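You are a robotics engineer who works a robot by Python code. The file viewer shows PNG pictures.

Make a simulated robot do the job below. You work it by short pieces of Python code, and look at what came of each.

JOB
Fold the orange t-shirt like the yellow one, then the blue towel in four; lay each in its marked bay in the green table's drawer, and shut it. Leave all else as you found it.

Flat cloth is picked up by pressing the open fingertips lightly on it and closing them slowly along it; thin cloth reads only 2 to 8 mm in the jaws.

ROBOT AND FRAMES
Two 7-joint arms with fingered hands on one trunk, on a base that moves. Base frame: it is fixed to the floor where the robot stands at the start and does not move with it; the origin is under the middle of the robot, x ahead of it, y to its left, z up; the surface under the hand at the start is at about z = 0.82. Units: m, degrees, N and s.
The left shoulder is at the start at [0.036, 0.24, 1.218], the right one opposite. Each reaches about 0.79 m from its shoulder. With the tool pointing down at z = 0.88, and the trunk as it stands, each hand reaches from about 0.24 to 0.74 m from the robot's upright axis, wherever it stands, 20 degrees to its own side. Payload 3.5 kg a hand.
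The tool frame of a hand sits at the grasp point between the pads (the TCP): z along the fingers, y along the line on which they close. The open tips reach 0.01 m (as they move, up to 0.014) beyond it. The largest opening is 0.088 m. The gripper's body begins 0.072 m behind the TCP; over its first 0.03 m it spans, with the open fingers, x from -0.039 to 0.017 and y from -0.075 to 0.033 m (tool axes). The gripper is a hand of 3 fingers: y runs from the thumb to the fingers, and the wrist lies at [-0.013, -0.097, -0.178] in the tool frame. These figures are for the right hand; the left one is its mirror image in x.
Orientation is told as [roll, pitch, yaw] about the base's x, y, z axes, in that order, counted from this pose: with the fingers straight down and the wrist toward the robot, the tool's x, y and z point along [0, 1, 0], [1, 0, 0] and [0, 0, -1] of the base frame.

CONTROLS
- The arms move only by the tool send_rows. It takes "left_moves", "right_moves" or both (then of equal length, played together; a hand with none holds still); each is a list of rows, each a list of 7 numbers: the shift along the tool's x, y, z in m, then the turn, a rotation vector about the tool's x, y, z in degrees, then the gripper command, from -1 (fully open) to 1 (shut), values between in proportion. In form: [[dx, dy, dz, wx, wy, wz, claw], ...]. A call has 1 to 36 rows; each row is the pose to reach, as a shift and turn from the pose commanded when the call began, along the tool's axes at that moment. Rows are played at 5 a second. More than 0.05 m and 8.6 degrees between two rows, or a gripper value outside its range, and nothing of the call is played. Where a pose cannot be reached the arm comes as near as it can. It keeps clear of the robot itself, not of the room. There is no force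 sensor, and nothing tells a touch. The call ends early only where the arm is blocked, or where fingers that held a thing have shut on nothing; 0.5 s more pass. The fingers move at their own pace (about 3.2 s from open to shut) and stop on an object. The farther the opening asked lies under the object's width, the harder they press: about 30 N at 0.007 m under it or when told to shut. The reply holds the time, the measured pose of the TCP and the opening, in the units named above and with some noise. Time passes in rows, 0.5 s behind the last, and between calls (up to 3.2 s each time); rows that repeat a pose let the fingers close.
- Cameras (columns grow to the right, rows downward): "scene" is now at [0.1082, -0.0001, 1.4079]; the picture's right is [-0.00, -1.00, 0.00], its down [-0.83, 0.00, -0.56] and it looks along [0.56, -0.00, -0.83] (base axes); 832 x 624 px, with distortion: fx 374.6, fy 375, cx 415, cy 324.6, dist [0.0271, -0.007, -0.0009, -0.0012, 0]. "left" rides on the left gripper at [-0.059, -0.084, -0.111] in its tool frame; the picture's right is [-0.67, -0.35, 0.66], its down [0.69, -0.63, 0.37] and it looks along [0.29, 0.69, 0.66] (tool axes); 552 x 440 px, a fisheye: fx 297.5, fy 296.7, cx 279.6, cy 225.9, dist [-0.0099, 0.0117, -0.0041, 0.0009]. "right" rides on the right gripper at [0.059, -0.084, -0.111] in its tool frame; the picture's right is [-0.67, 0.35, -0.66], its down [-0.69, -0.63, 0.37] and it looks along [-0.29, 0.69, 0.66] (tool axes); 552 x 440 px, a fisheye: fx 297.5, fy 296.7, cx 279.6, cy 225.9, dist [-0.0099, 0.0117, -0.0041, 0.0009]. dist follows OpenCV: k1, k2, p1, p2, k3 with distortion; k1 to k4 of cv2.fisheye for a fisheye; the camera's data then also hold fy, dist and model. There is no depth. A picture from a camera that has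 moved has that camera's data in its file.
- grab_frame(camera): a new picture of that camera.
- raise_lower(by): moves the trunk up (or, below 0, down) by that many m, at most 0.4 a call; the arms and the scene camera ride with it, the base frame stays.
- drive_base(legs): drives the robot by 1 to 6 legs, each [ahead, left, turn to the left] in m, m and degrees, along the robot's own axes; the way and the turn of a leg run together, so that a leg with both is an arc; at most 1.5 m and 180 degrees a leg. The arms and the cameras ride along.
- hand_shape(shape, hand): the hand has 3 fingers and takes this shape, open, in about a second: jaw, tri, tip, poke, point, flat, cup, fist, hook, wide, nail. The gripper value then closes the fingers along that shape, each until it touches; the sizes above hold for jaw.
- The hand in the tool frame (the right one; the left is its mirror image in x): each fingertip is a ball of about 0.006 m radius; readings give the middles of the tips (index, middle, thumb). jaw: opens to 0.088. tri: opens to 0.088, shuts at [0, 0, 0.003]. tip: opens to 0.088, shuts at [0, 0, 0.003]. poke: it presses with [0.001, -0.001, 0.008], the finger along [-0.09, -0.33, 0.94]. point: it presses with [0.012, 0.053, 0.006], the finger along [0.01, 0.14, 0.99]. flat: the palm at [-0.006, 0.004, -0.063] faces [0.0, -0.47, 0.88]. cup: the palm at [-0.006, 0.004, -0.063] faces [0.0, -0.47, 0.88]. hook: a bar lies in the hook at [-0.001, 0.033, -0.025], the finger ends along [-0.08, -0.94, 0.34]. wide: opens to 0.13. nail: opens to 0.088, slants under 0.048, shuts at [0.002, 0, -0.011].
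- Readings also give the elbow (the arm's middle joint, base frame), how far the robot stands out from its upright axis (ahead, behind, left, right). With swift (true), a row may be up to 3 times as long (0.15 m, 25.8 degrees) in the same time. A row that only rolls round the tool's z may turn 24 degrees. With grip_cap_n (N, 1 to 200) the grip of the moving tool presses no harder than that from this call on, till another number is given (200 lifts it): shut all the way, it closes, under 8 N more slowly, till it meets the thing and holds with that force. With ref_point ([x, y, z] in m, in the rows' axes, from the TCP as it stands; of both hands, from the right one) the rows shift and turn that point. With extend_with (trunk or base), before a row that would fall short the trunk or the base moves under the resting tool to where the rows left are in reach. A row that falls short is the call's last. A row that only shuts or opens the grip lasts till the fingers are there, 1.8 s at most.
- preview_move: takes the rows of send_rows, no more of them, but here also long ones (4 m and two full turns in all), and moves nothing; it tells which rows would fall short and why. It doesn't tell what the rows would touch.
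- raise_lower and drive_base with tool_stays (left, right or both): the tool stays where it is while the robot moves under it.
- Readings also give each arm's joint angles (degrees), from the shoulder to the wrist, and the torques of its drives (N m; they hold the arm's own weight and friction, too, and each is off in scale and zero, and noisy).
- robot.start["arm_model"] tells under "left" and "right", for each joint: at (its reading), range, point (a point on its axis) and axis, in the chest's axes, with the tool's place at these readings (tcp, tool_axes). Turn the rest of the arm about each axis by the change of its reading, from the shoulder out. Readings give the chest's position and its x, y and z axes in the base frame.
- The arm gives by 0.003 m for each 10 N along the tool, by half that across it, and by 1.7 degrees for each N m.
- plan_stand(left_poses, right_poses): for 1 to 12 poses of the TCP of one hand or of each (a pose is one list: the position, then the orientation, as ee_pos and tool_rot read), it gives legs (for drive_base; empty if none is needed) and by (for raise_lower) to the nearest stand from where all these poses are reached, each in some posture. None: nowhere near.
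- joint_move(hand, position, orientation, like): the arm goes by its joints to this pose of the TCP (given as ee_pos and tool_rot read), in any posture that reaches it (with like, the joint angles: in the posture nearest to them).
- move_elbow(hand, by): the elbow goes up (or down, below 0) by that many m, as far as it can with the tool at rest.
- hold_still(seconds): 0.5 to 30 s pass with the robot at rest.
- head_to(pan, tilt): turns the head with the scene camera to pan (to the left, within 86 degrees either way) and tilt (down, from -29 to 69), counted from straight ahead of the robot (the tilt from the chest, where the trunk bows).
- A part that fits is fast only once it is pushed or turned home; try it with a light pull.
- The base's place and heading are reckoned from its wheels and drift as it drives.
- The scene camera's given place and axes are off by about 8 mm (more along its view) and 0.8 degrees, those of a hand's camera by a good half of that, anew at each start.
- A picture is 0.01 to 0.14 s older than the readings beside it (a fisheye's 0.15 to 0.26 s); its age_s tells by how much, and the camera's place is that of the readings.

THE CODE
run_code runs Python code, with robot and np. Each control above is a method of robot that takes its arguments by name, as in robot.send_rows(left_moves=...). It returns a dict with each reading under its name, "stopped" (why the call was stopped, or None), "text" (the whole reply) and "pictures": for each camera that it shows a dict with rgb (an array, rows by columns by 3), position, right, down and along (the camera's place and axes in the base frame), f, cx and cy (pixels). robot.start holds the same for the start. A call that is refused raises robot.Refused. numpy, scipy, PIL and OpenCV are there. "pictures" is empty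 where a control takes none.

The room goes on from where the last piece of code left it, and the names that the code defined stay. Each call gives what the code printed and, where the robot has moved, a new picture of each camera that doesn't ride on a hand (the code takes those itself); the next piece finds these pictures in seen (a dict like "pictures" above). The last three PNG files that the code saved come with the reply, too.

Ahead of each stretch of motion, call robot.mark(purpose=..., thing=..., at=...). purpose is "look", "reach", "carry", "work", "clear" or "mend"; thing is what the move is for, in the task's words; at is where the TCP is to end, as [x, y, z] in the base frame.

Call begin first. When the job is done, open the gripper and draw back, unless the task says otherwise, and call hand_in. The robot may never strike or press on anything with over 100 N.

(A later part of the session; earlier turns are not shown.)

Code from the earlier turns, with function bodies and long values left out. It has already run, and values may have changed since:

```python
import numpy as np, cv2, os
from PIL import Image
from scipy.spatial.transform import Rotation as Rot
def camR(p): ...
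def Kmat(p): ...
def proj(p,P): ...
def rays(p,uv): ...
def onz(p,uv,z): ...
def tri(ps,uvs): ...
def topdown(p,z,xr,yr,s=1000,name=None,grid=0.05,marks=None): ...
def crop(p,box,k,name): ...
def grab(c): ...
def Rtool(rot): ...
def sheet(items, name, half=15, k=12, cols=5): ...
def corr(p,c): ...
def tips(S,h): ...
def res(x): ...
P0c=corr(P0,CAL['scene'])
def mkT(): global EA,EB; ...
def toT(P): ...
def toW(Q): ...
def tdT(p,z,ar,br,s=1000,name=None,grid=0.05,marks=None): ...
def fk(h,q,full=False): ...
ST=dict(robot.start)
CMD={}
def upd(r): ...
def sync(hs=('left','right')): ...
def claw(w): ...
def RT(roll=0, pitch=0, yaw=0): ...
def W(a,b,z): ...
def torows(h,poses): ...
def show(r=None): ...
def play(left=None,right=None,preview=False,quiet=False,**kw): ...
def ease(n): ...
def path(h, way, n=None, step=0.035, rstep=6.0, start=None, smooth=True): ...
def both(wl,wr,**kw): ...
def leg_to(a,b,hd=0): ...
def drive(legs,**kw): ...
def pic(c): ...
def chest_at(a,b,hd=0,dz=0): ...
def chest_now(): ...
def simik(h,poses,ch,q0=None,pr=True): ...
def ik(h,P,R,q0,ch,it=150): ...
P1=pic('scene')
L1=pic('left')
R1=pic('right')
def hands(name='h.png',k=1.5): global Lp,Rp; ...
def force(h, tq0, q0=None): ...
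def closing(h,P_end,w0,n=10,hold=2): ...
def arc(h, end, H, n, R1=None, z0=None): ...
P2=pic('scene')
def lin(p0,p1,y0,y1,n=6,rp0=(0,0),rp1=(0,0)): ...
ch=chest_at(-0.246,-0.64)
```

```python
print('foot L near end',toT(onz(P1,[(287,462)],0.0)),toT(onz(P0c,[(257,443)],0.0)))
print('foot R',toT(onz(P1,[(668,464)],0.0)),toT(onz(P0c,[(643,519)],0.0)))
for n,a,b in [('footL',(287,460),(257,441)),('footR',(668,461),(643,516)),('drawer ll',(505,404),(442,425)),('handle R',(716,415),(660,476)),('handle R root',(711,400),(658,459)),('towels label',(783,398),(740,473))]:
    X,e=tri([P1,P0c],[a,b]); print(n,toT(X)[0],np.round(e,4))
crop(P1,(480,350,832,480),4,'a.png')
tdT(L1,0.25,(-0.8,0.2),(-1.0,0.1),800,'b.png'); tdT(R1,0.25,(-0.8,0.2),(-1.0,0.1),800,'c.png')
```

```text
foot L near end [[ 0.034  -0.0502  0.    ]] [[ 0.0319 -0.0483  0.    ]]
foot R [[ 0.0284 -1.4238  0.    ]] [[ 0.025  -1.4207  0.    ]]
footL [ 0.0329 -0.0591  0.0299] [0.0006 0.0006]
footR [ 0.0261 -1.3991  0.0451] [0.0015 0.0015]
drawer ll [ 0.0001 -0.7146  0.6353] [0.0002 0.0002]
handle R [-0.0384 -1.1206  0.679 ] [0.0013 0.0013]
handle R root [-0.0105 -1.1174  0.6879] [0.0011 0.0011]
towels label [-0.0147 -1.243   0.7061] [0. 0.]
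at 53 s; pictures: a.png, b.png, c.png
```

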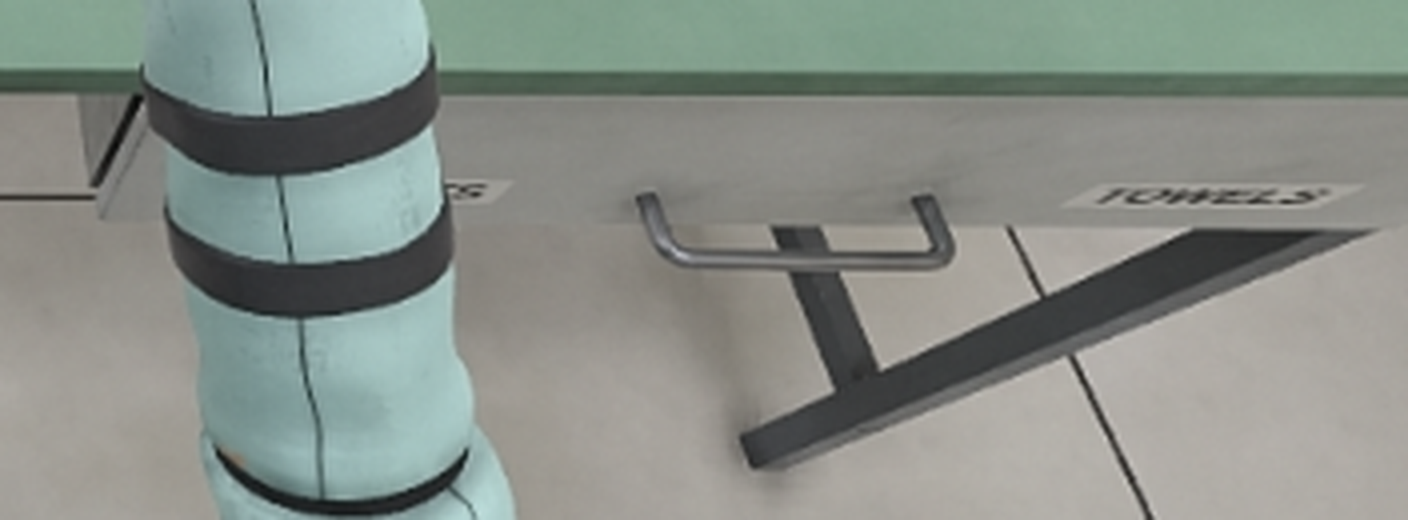

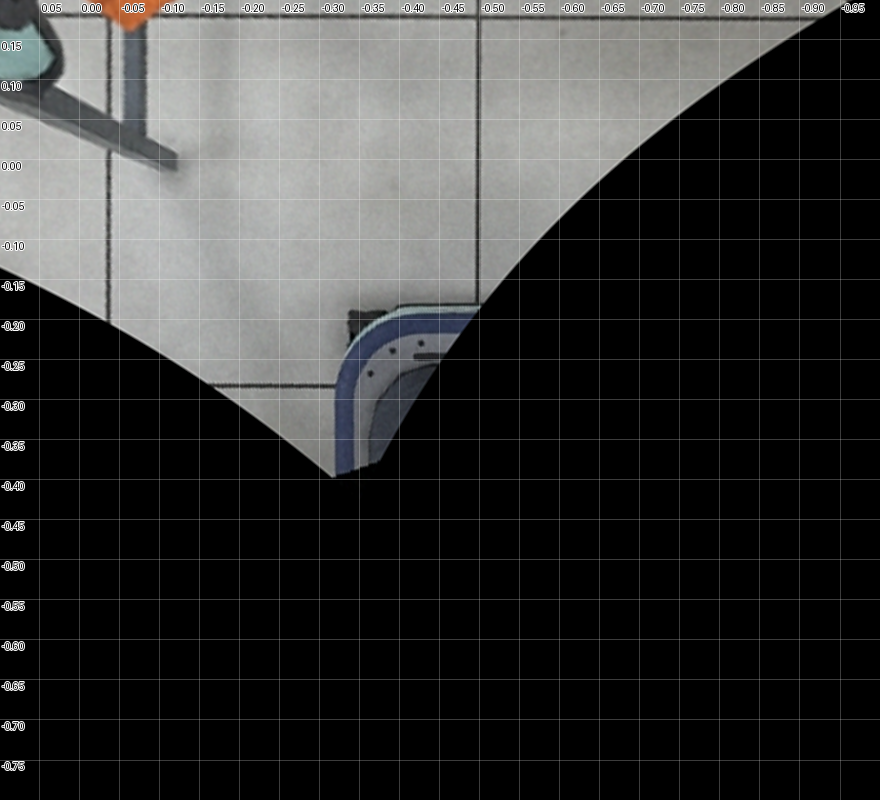

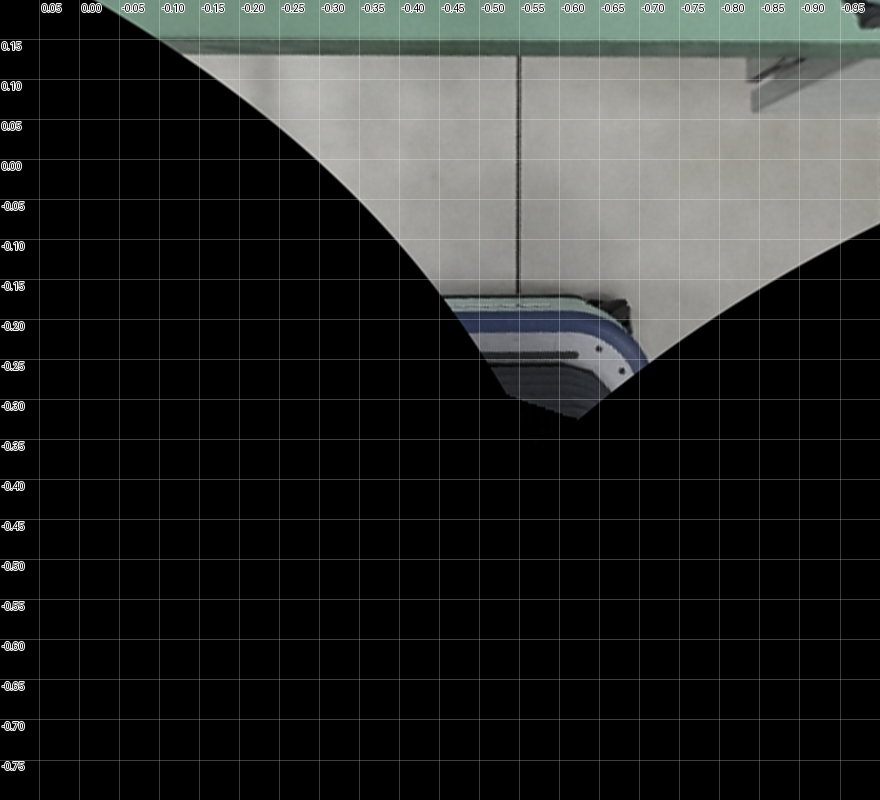

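```python
l=path('left',[(W(0.10,-0.295,0.872),RT(0,0,0),claw(0.02)),(W(0.16,-0.308,0.872),None,claw(0.004)),(W(0.174,-0.31,0.855),None,claw(0.0)),(W(0.172,-0.308,0.839),)],step=0.015)
l+=path('left',[(W(0.155,-0.289,0.8385),),(W(0.135,-0.277,0.841),),(W(0.108,-0.272,0.841),),(W(0.105,-0.275,0.862),RT(0,0,-8)),(W(0.16,-0.33,0.90),RT(0,0,-22),claw(0.015))],step=0.014,start=l[-1])
r_=path('right',[(W(0.172,-0.785,0.875),RT(0,0,5)),(W(0.10,-0.70,0.90),RT(0,0,60),claw(0.03))],n=len(l))
print(len(l)); pv=play(l,r_,preview=True)
if 'every row' in pv['text']:
    robot.mark(purpose='mend',thing='orange t-shirt sleeve',at=W(0.108,-0.272,0.841).tolist())
    r=play(l,r_)
    P2=pic('scene'); tdT(P2,0.828,(-0.05,0.65),(-1.0,0.05),1200,'a.png'); hands()
```

```text
24
every row is in reach
left T [ 0.1606 -0.3299  0.9001] err [ 0.0006 -0.      0.0001] w 0.0168 q [11.5, 27.0, -13.4, 125.0, 58.4, -102.4, 41.4] tq [5.83, 2.66, 2.75, 4.27, -0.1, 0.18, 0.0] elbowT [-0.149 -0.154  0.952]
right T [ 0.0997 -0.7     0.8995] err [-0.0003  0.     -0.0005] w 0.0299 q [8.1, 38.6, -14.0, 128.1, 84.4, -95.5, 9.4] tq [4.07, 4.54, 3.77, 4.21, 0.01, 0.32, 0.0] elbowT [-0.161 -0.943  0.98 ]
t 58.5 base T [-0.2461 -0.5242] 0.8 chest [0.1589, 0.1775, 1.2194] [-0.294, 0.16] stopped None
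at 59 s; pictures: scene, a.png, h.png
```

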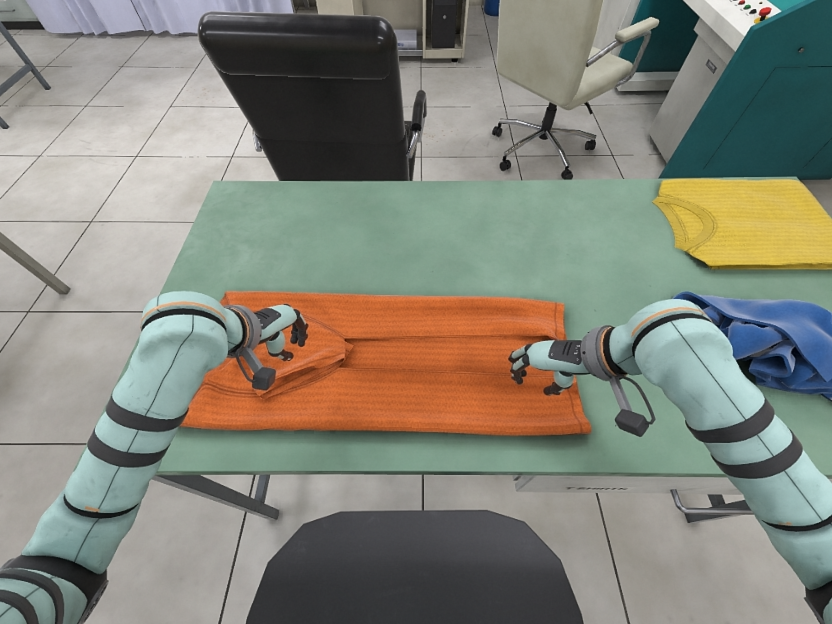

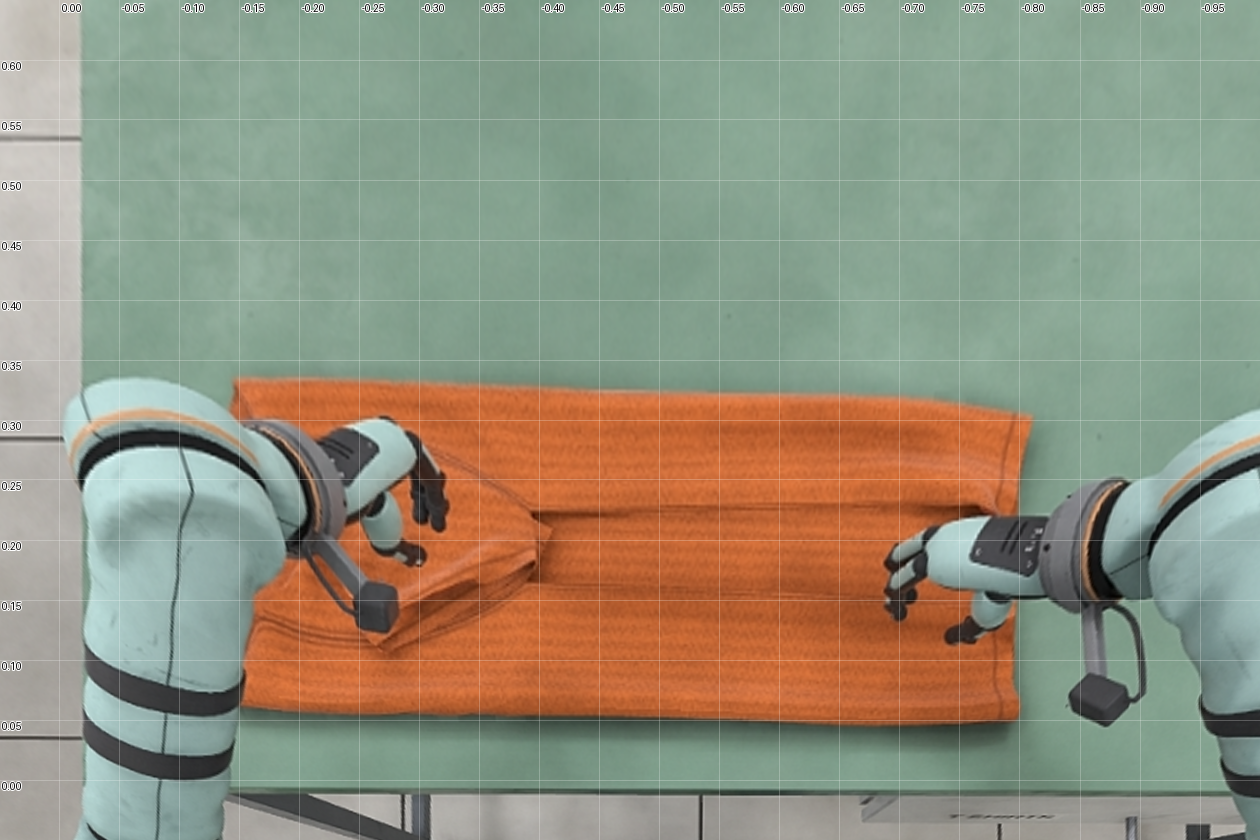

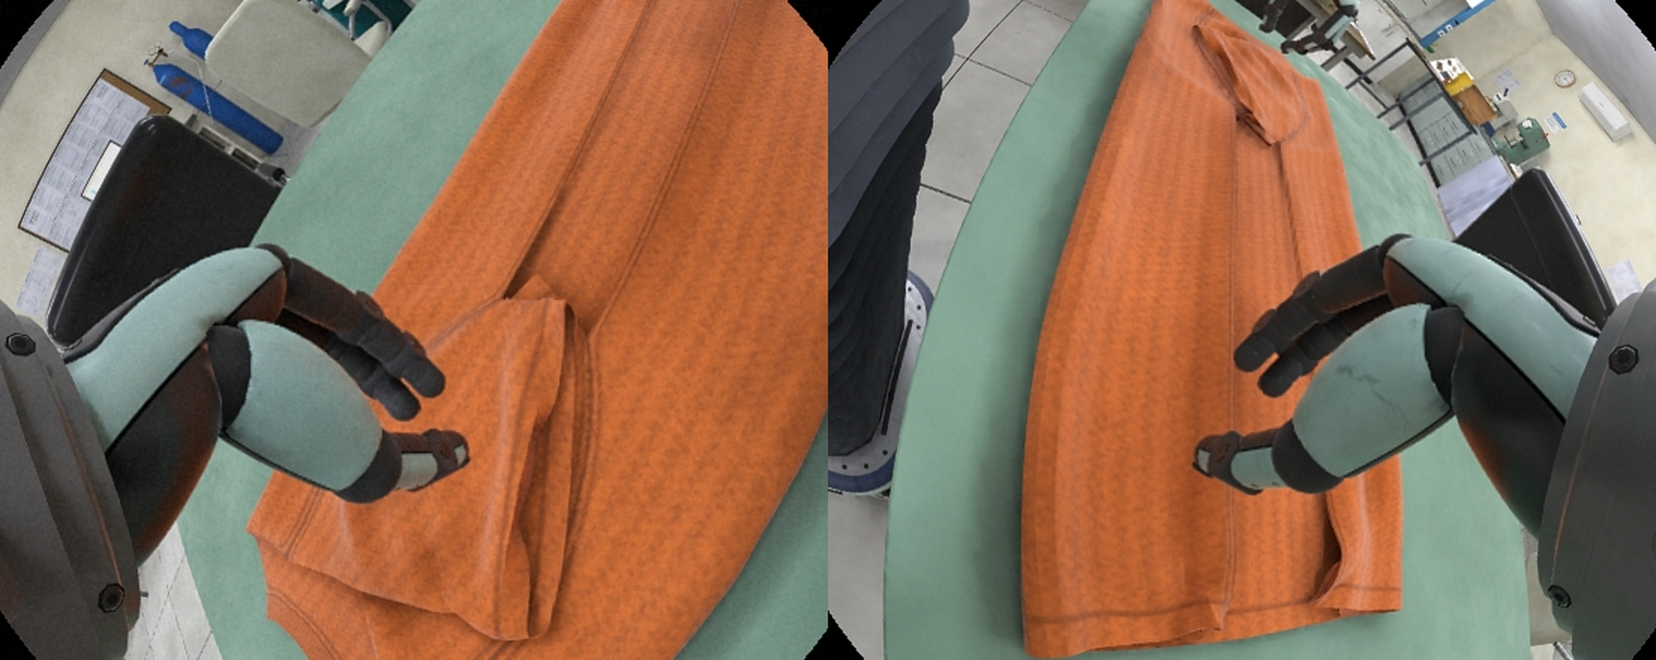

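```python
robot.mark(purpose='reach',thing='orange t-shirt hem',at=W(0.09,-0.77,0.85).tolist())
r=drive([leg_to(-0.21,-0.63,0.5)])
gl=(0.27,-0.777); gr=(0.092,-0.769)
l,r_=both([(W(0.255,-0.68,0.895),RT(0,0,-65),claw(0.032)),(W(gl[0],gl[1]+0.003,0.868),RT(0,0,-75)),(W(*gl,0.853),)],[(W(gr[0],gr[1]-0.005,0.88),RT(0,0,75),claw(0.032)),(W(*gr,0.853),)],step=0.03)
pv=play(l,r_,preview=True)
if 'every row' in pv['text']:
    r=play(l,r_); hands()
    tdT(Lp,0.828,(0.15,0.4),(-0.9,-0.6),2500,'b.png',marks=[toT(t)[0] for t in tips(ST,'left')])
    tdT(Rp,0.828,(-0.02,0.25),(-0.9,-0.6),2500,'c.png',marks=[toT(t)[0] for t in tips(ST,'right')])
```

```text
left T [ 0.1971 -0.4372  0.9002] err [0. 0. 0.] w 0.0168 q [11.5, 27.0, -13.4, 125.1, 58.4, -102.4, 41.5] tq [5.57, 3.2, 2.78, 4.61, -0.11, 0.21, 0.0] elbowT [-0.112 -0.26   0.952]
right T [ 0.1345 -0.8062  0.8994] err [0. 0. 0.] w 0.0299 q [8.0, 38.5, -14.0, 128.2, 84.3, -95.3, 9.2] tq [3.94, 5.56, 3.81, 4.73, 0.06, 0.26, 0.06] elbowT [-0.128 -1.048  0.98 ]
t 60.3 base T [-0.213  -0.6314] 0.2 chest [0.1746, 0.067, 1.2193] [-0.295, 0.16] stopped None
every row is in reach
left T [ 0.2705 -0.7775  0.8529] err [ 0.0004 -0.0006 -0.0001] w 0.0329 q [58.5, -1.0, -48.0, 55.4, 73.4, -66.0, -7.8] tq [11.45, -1.23, 3.52, 4.04, 0.03, 0.26, -0.02] elbowT [ 0.07  -0.46   1.052]
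right T [ 0.0922 -0.7693  0.8528] err [ 0.0001 -0.0003 -0.0002] w 0.0313 q [4.1, 34.2, -21.3, 126.1, 82.9, -93.5, -6.7] tq [3.33, 3.36, 2.85, 4.52, 0.11, 0.31, -0.01] elbowT [-0.15  -1.027  0.963]
t 63.4 base T [-0.213  -0.6311] 0.2 chest [0.1751, 0.0664, 1.2196] [-0.295, 0.16] stopped None
at 63 s; pictures: scene, h.png, b.png, c.png
```

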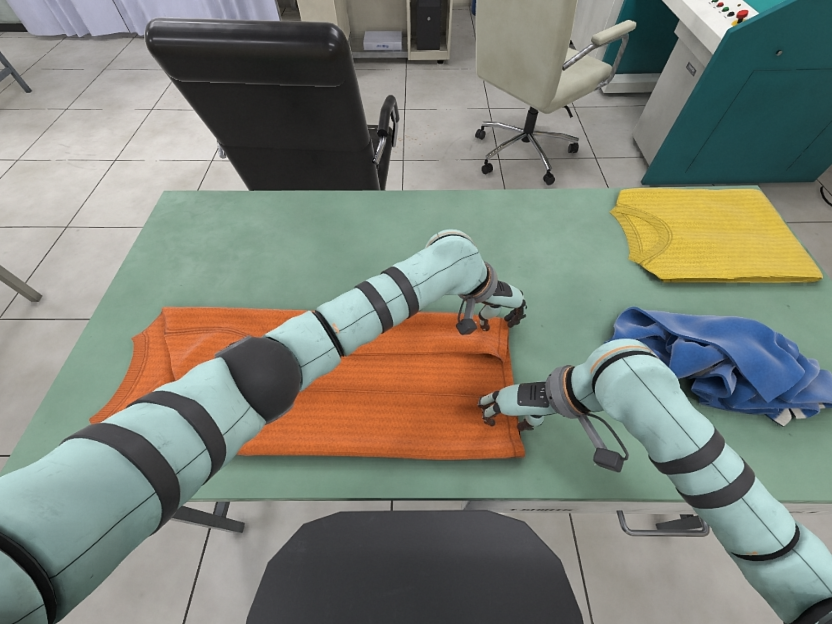

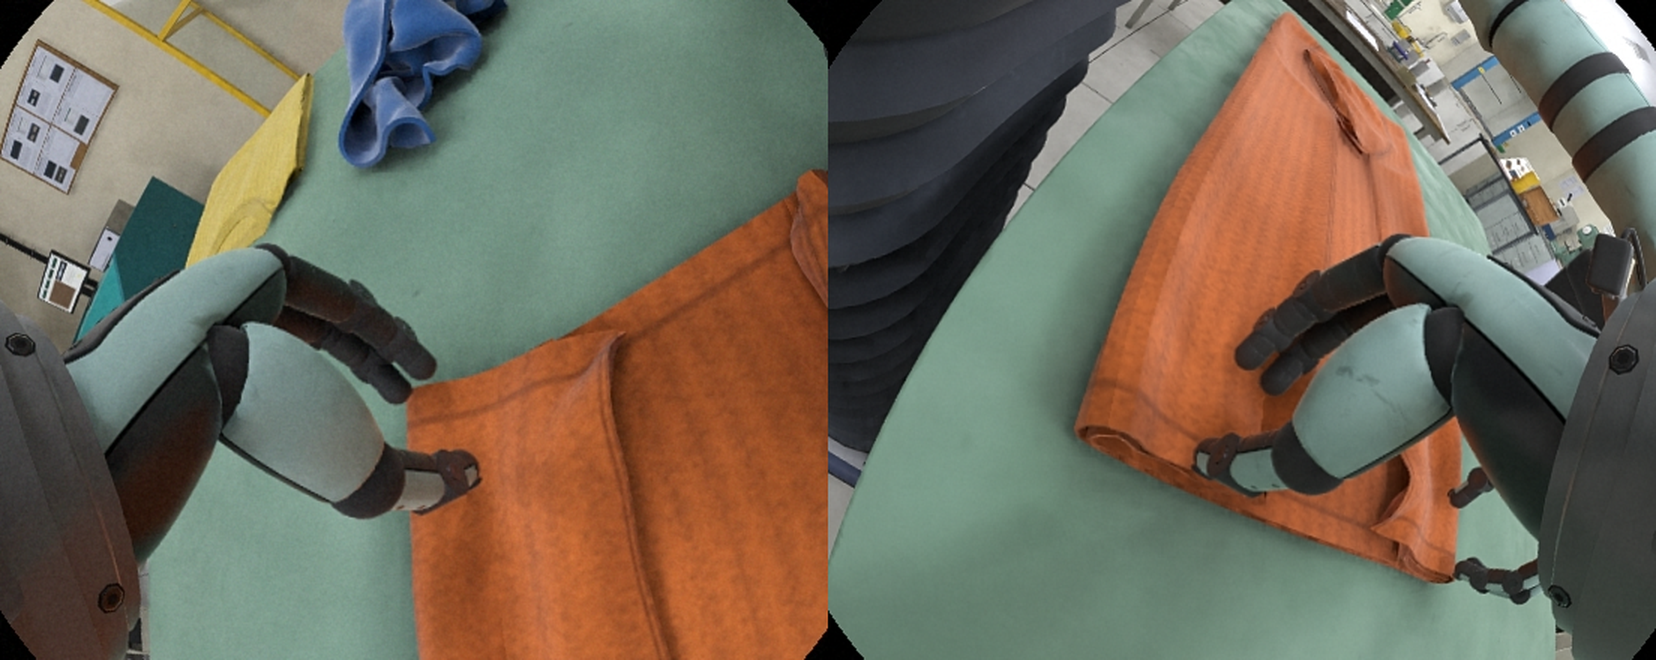

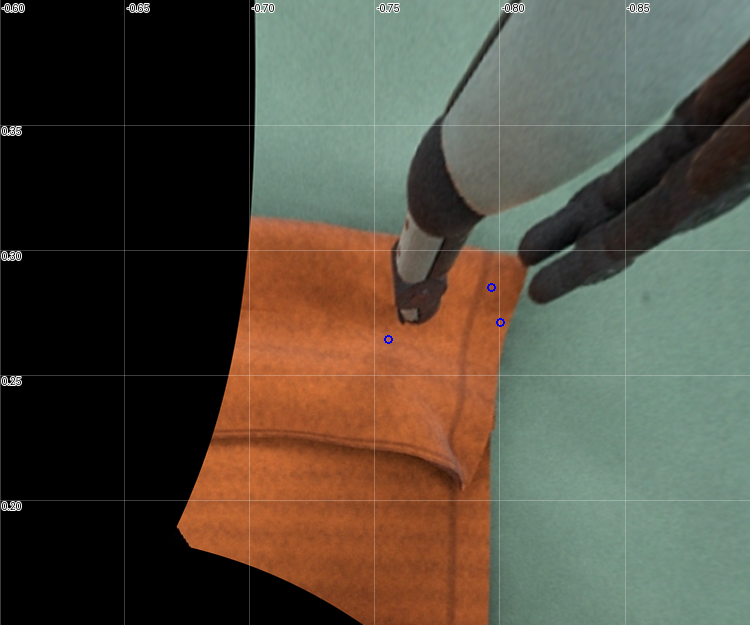

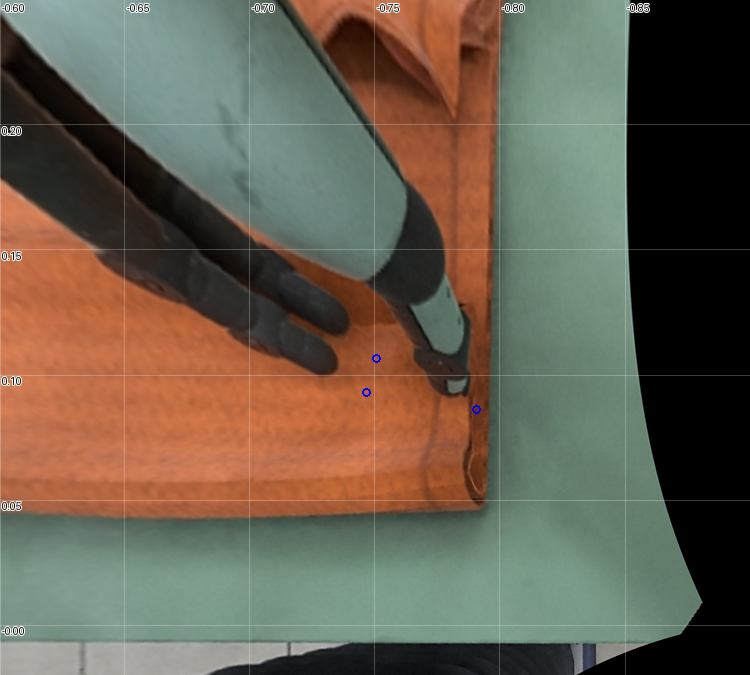

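```python
gl=(0.268,-0.770); gr=(0.092,-0.761)
robot.mark(purpose='reach',thing='orange t-shirt hem',at=W(*gr,0.833).tolist())
l,r_=both([(W(*gl,0.842),None,claw(0.034)),(W(*gl,0.8285),)],[(W(*gr,0.842),None,claw(0.034)),(W(*gr,0.8285),)],step=0.006)
r=play(l,r_); hands('h1.png')
if all(0.0015<ST[h+'_ee_pos'][2]-CMD[h][0][2]<0.008 for h in CMD):
    robot.mark(purpose='work',thing='orange t-shirt hem',at=W(gr[0],gr[1]+0.012,0.833).tolist())
    r=play(closing('left',W(gl[0]-0.002,gl[1]+0.011,0.8275),0.034,n=9),closing('right',W(gr[0]+0.002,gr[1]+0.011,0.8275),0.034,n=9)); hands('h2.png')
```

```text
left T [ 0.2681 -0.7704  0.8327] err [ 0.     -0.0004  0.0042] w 0.0338 q [56.7, -1.2, -48.1, 53.3, 72.8, -63.0, -11.6] tq [7.71, -0.21, 0.72, 1.41, -0.34, -0.73, -0.06] elbowT [ 0.065 -0.459  1.044]
right T [ 0.0914 -0.7604  0.8333] err [-0.0005  0.0007  0.0048] w 0.0345 q [3.4, 31.9, -23.1, 123.0, 79.1, -91.0, -9.9] tq [1.21, 4.53, 0.4, 1.33, -0.37, -0.63, -0.04] elbowT [-0.155 -1.017  0.956]
t 64.8 base T [-0.213  -0.6312] 0.2 chest [0.1726, 0.0677, 1.2199] [-0.295, 0.16] stopped None
left T [ 0.2655 -0.7608  0.8321] err [-0.0008 -0.0017  0.0046] w 0.0076 q [55.1, 0.8, -48.3, 56.9, 72.8, -64.0, -10.5] tq [6.94, 1.12, 0.55, 0.71, -0.67, -1.03, -0.11] elbowT [ 0.064 -0.446  1.038]
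right T [ 0.0939 -0.7504  0.8321] err [-0.0002 -0.0003  0.0046] w 0.0064 q [4.4, 30.6, -24.4, 122.4, 77.8, -91.0, -9.1] tq [1.2, 3.51, -0.15, 0.8, -0.31, -0.67, -0.07] elbowT [-0.149 -1.01   0.953]
t 67.5 base T [-0.213  -0.6311] 0.2 chest [0.1726, 0.0672, 1.2197] [-0.295, 0.16] stopped None
at 68 s; pictures: scene, h1.png, h2.png
```

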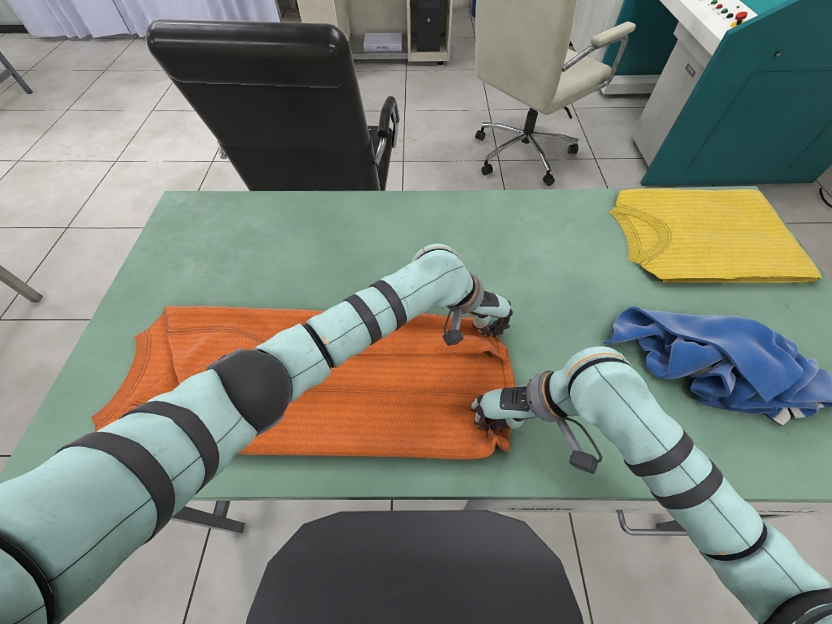

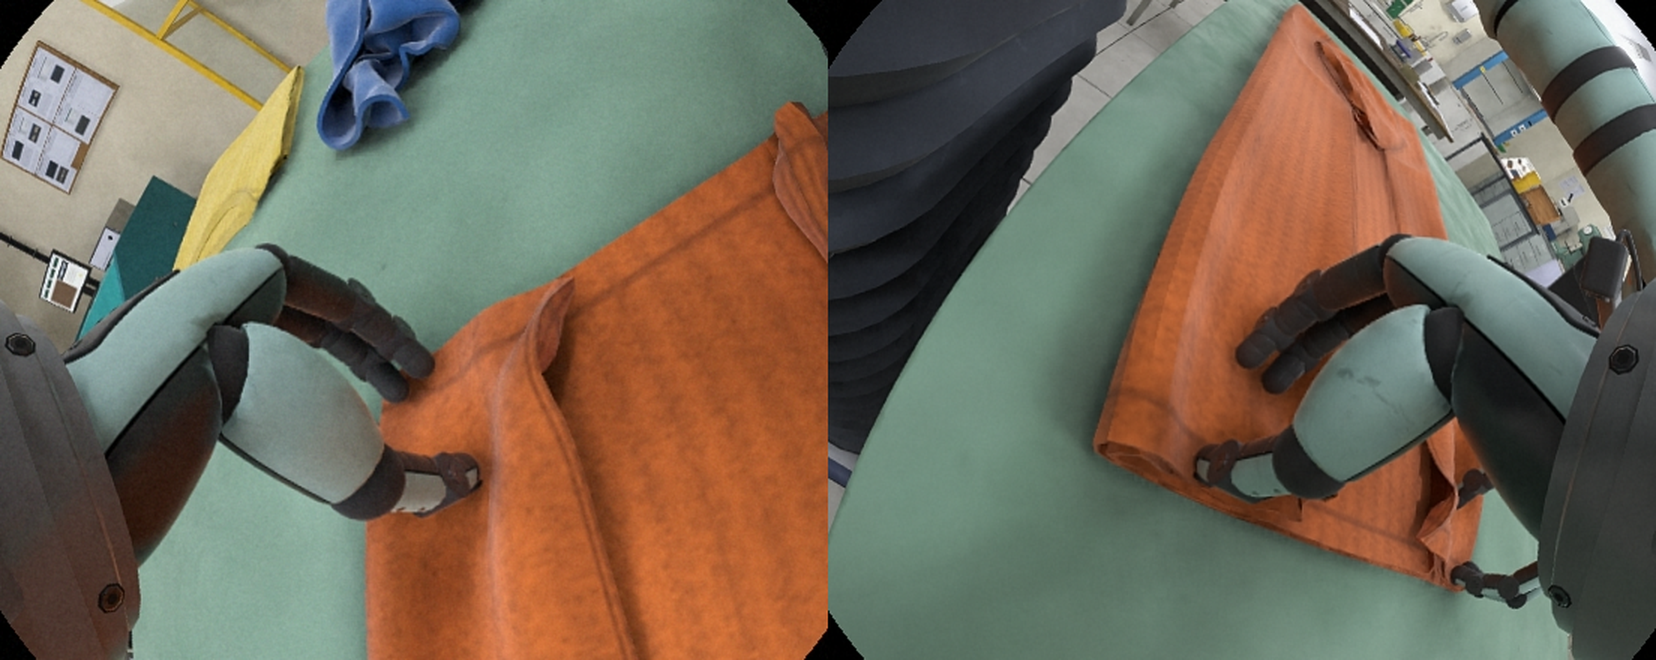

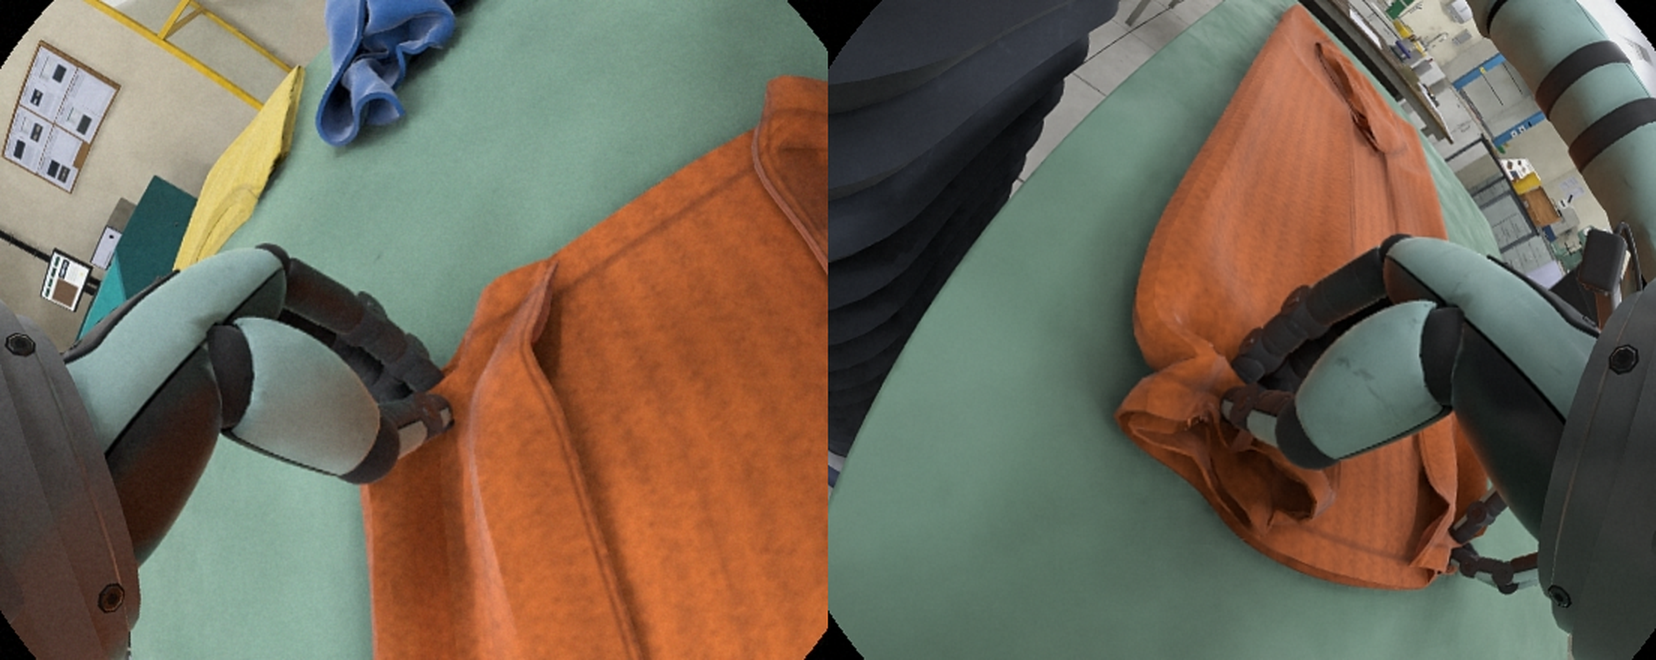

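```python
def RA(deg,R): # turn about the table's depth axis
    return Rot.from_rotvec(np.r_[EA,0]*np.radians(deg)).as_matrix()@R
robot.mark(purpose='work',thing='orange t-shirt hem',at=W(0.085,-0.2,0.86).tolist())
l,r_=both([(W(0.268,-0.755,0.865),),(W(0.275,-0.738,0.91),)],[(W(0.092,-0.746,0.865),),(W(0.086,-0.73,0.91),)],step=0.015)
r=play(l,r_); hands()
```

```text
left T [ 0.2756 -0.7377  0.9097] err [ 0.0006  0.0002 -0.0003] w 0.0069 q [58.7, 7.9, -45.6, 70.7, 78.9, -77.0, 1.3] tq [12.76, -0.38, 4.13, 3.79, 0.08, 0.2, 0.01] elbowT [ 0.084 -0.415  1.058]
right T [ 0.0854 -0.7305  0.9105] err [-0.0007 -0.0004  0.0005] w 0.0005 q [13.2, 34.2, -26.1, 134.4, 85.3, -102.0, 12.5] tq [3.84, 3.48, 3.34, 4.33, 0.19, 0.32, -0.03] elbowT [-0.102 -1.022  0.969]
t 69.2 base T [-0.213  -0.6312] 0.2 chest [0.1755, 0.0668, 1.2192] [-0.295, 0.16] stopped None
at 69 s; pictures: scene, h.png
```

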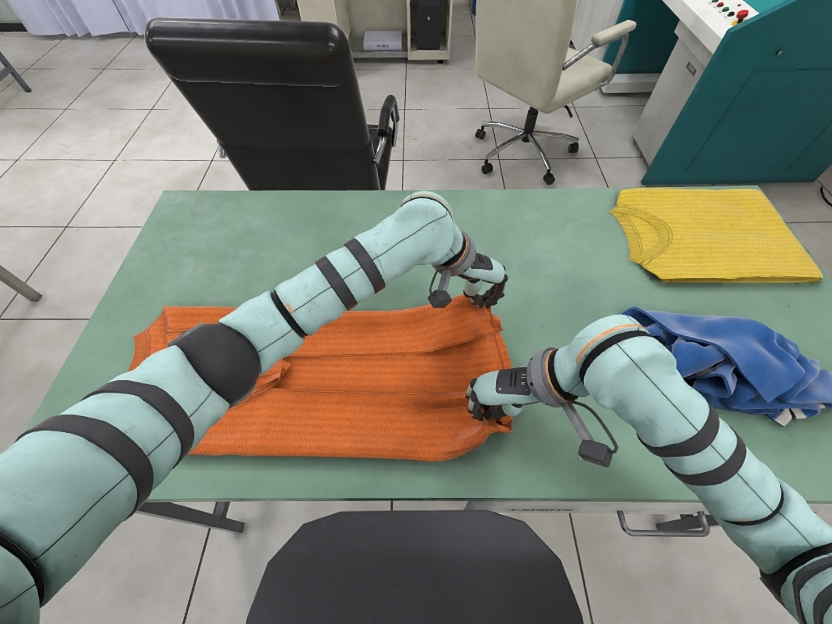

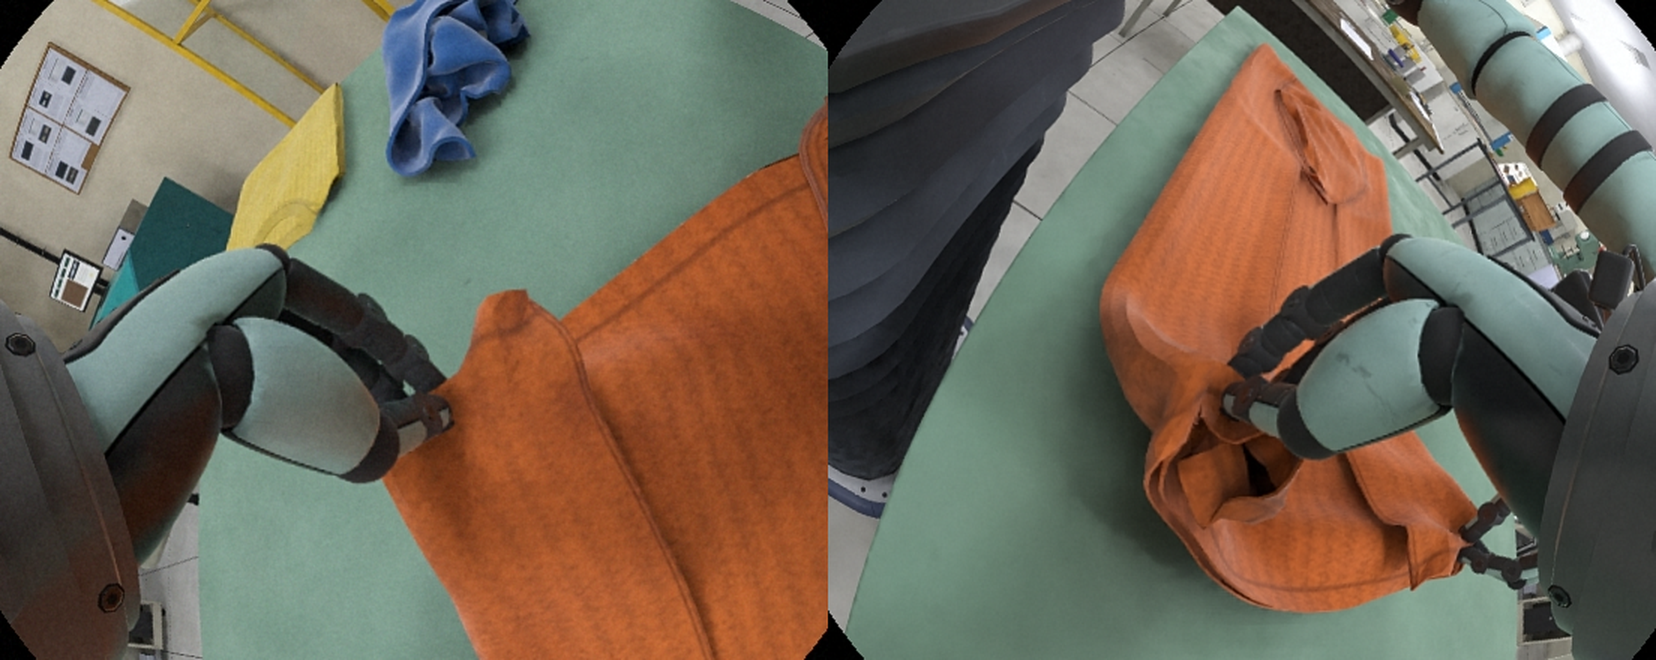

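```python
RL=RT(0,0,-75); RR=RT(0,0,75)
l,r_=both([(W(0.277,-0.695,0.975),RA(-5,RL)),(W(0.277,-0.62,1.03),RA(-10,RL))],[(W(0.083,-0.69,0.98),RA(-5,RR)),(W(0.083,-0.615,1.035),RA(-10,RR))],step=0.022)
print((RA(-10,RL)[:,2][:2]@EB))
pv=play(l,r_,preview=True)
if 'every row' in pv['text']:
    r=play(l,r_); hands('h1.png'); Image.fromarray(grab('scene')['rgb']).save('s1.png')
```

```text
-0.1736481776669303
every row is in reach
left T [ 0.2769 -0.6196  1.0298] err [-0.      0.0004 -0.0002] w 0.0064 q [55.3, 29.4, -32.8, 94.4, 100.7, -86.6, 5.4] tq [12.72, 2.34, 4.78, 2.82, 0.16, 0.26, 0.04] elbowT [ 0.081 -0.298  1.079]
right T [ 0.083  -0.6143  1.0347] err [ 0.0001  0.0006 -0.0003] w 0.0 q [59.6, 25.7, -47.1, 130.9, 102.9, -120.7, 63.7] tq [7.7, 2.27, 5.23, 2.25, -0.19, 0.15, -0.05] elbowT [ 0.096 -0.926  1.085]
t 71.8 base T [-0.213  -0.6312] 0.2 chest [0.1762, 0.0676, 1.2193] [-0.295, 0.16] stopped None
at 72 s; pictures: scene, h1.png, s1.png
```

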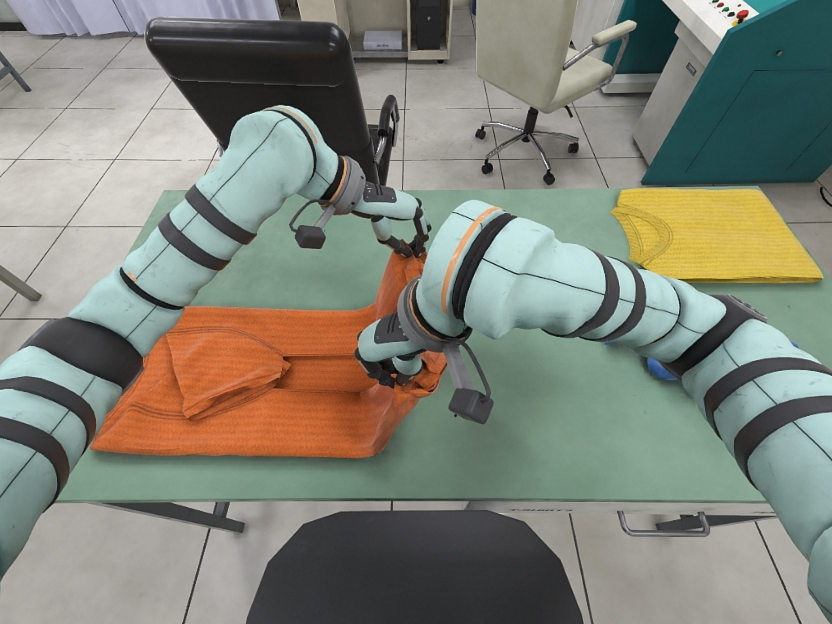

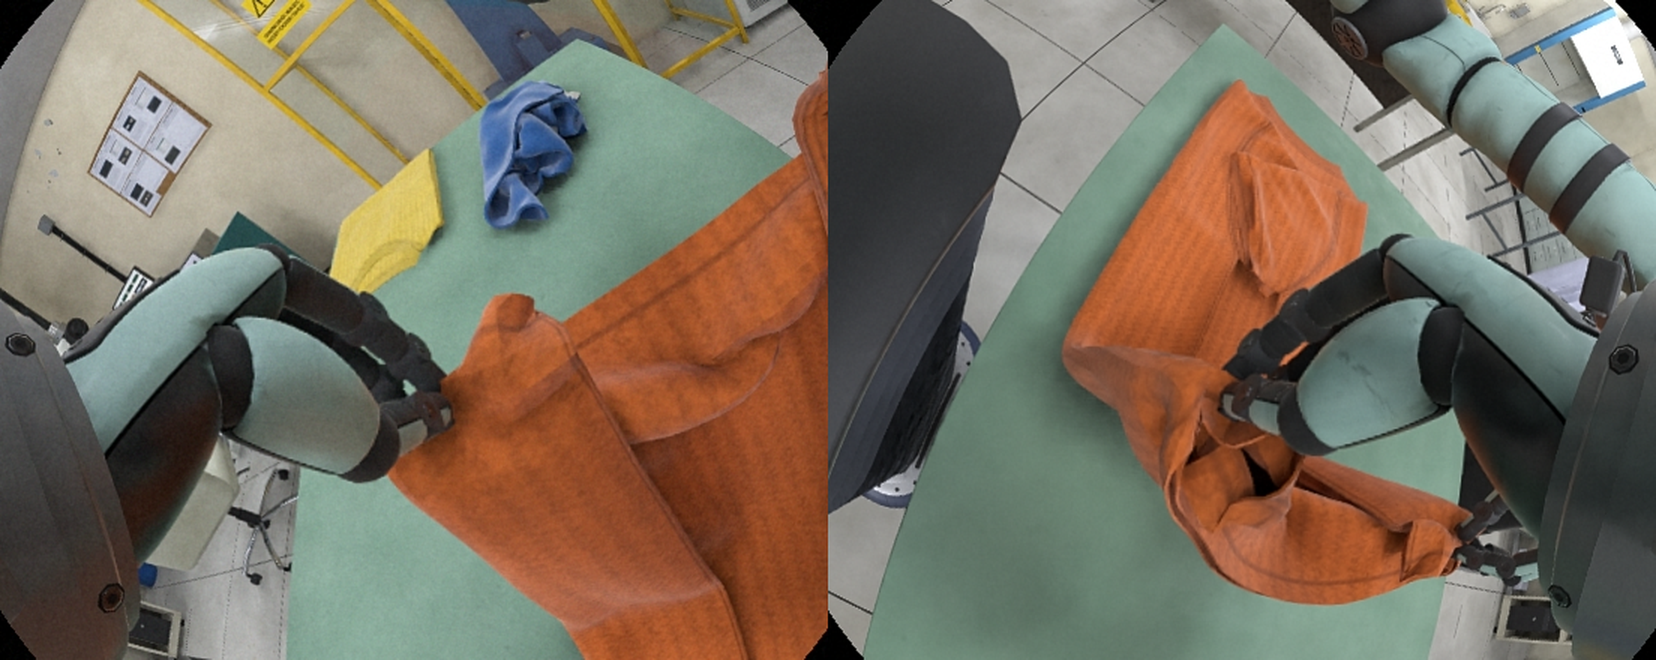

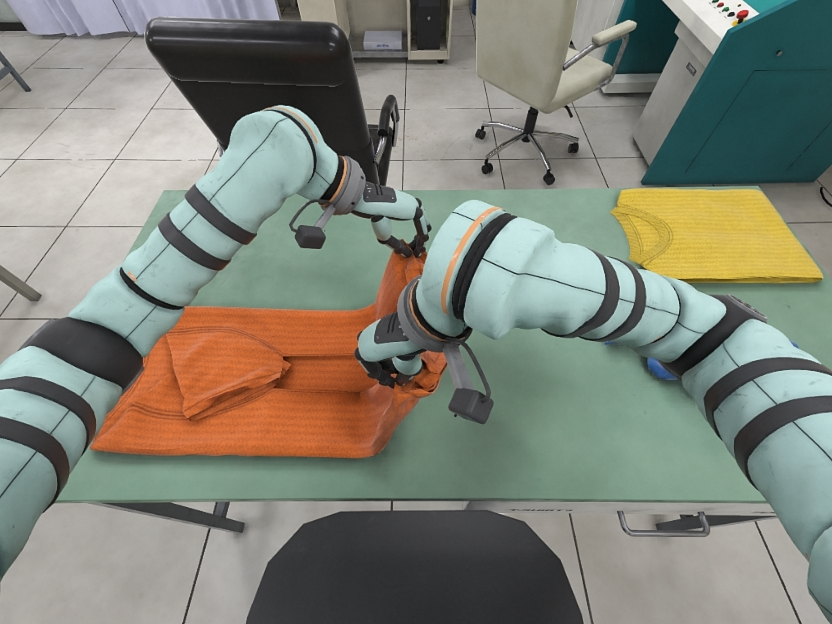

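```python
r=drive([leg_to(-0.213,-0.341,0.2)])
P2=pic('scene'); hands(); tdT(P2,0.828,(-0.05,0.55),(-0.7,0.05),1500,'a.png')
```

```text
left T [ 0.2774 -0.3318  1.0299] err [0. 0. 0.] w 0.0064 q [55.3, 29.5, -32.8, 94.5, 100.8, -86.6, 5.4] tq [12.5, 2.8, 4.85, 3.06, 0.12, 0.3, 0.02] elbowT [ 0.082 -0.011  1.079]
right T [ 0.0831 -0.3262  1.0349] err [0. 0. 0.] w 0.0 q [59.6, 25.7, -47.1, 131.0, 102.9, -120.7, 63.8] tq [7.77, 1.91, 5.16, 2.23, -0.07, 0.08, 0.02] elbowT [ 0.096 -0.639  1.085]
t 74.9 base T [-0.2156 -0.338 ] 0.1 chest [0.2302, 0.3519, 1.2193] [-0.295, 0.16] stopped None
at 75 s; pictures: scene, h.png, a.png
```

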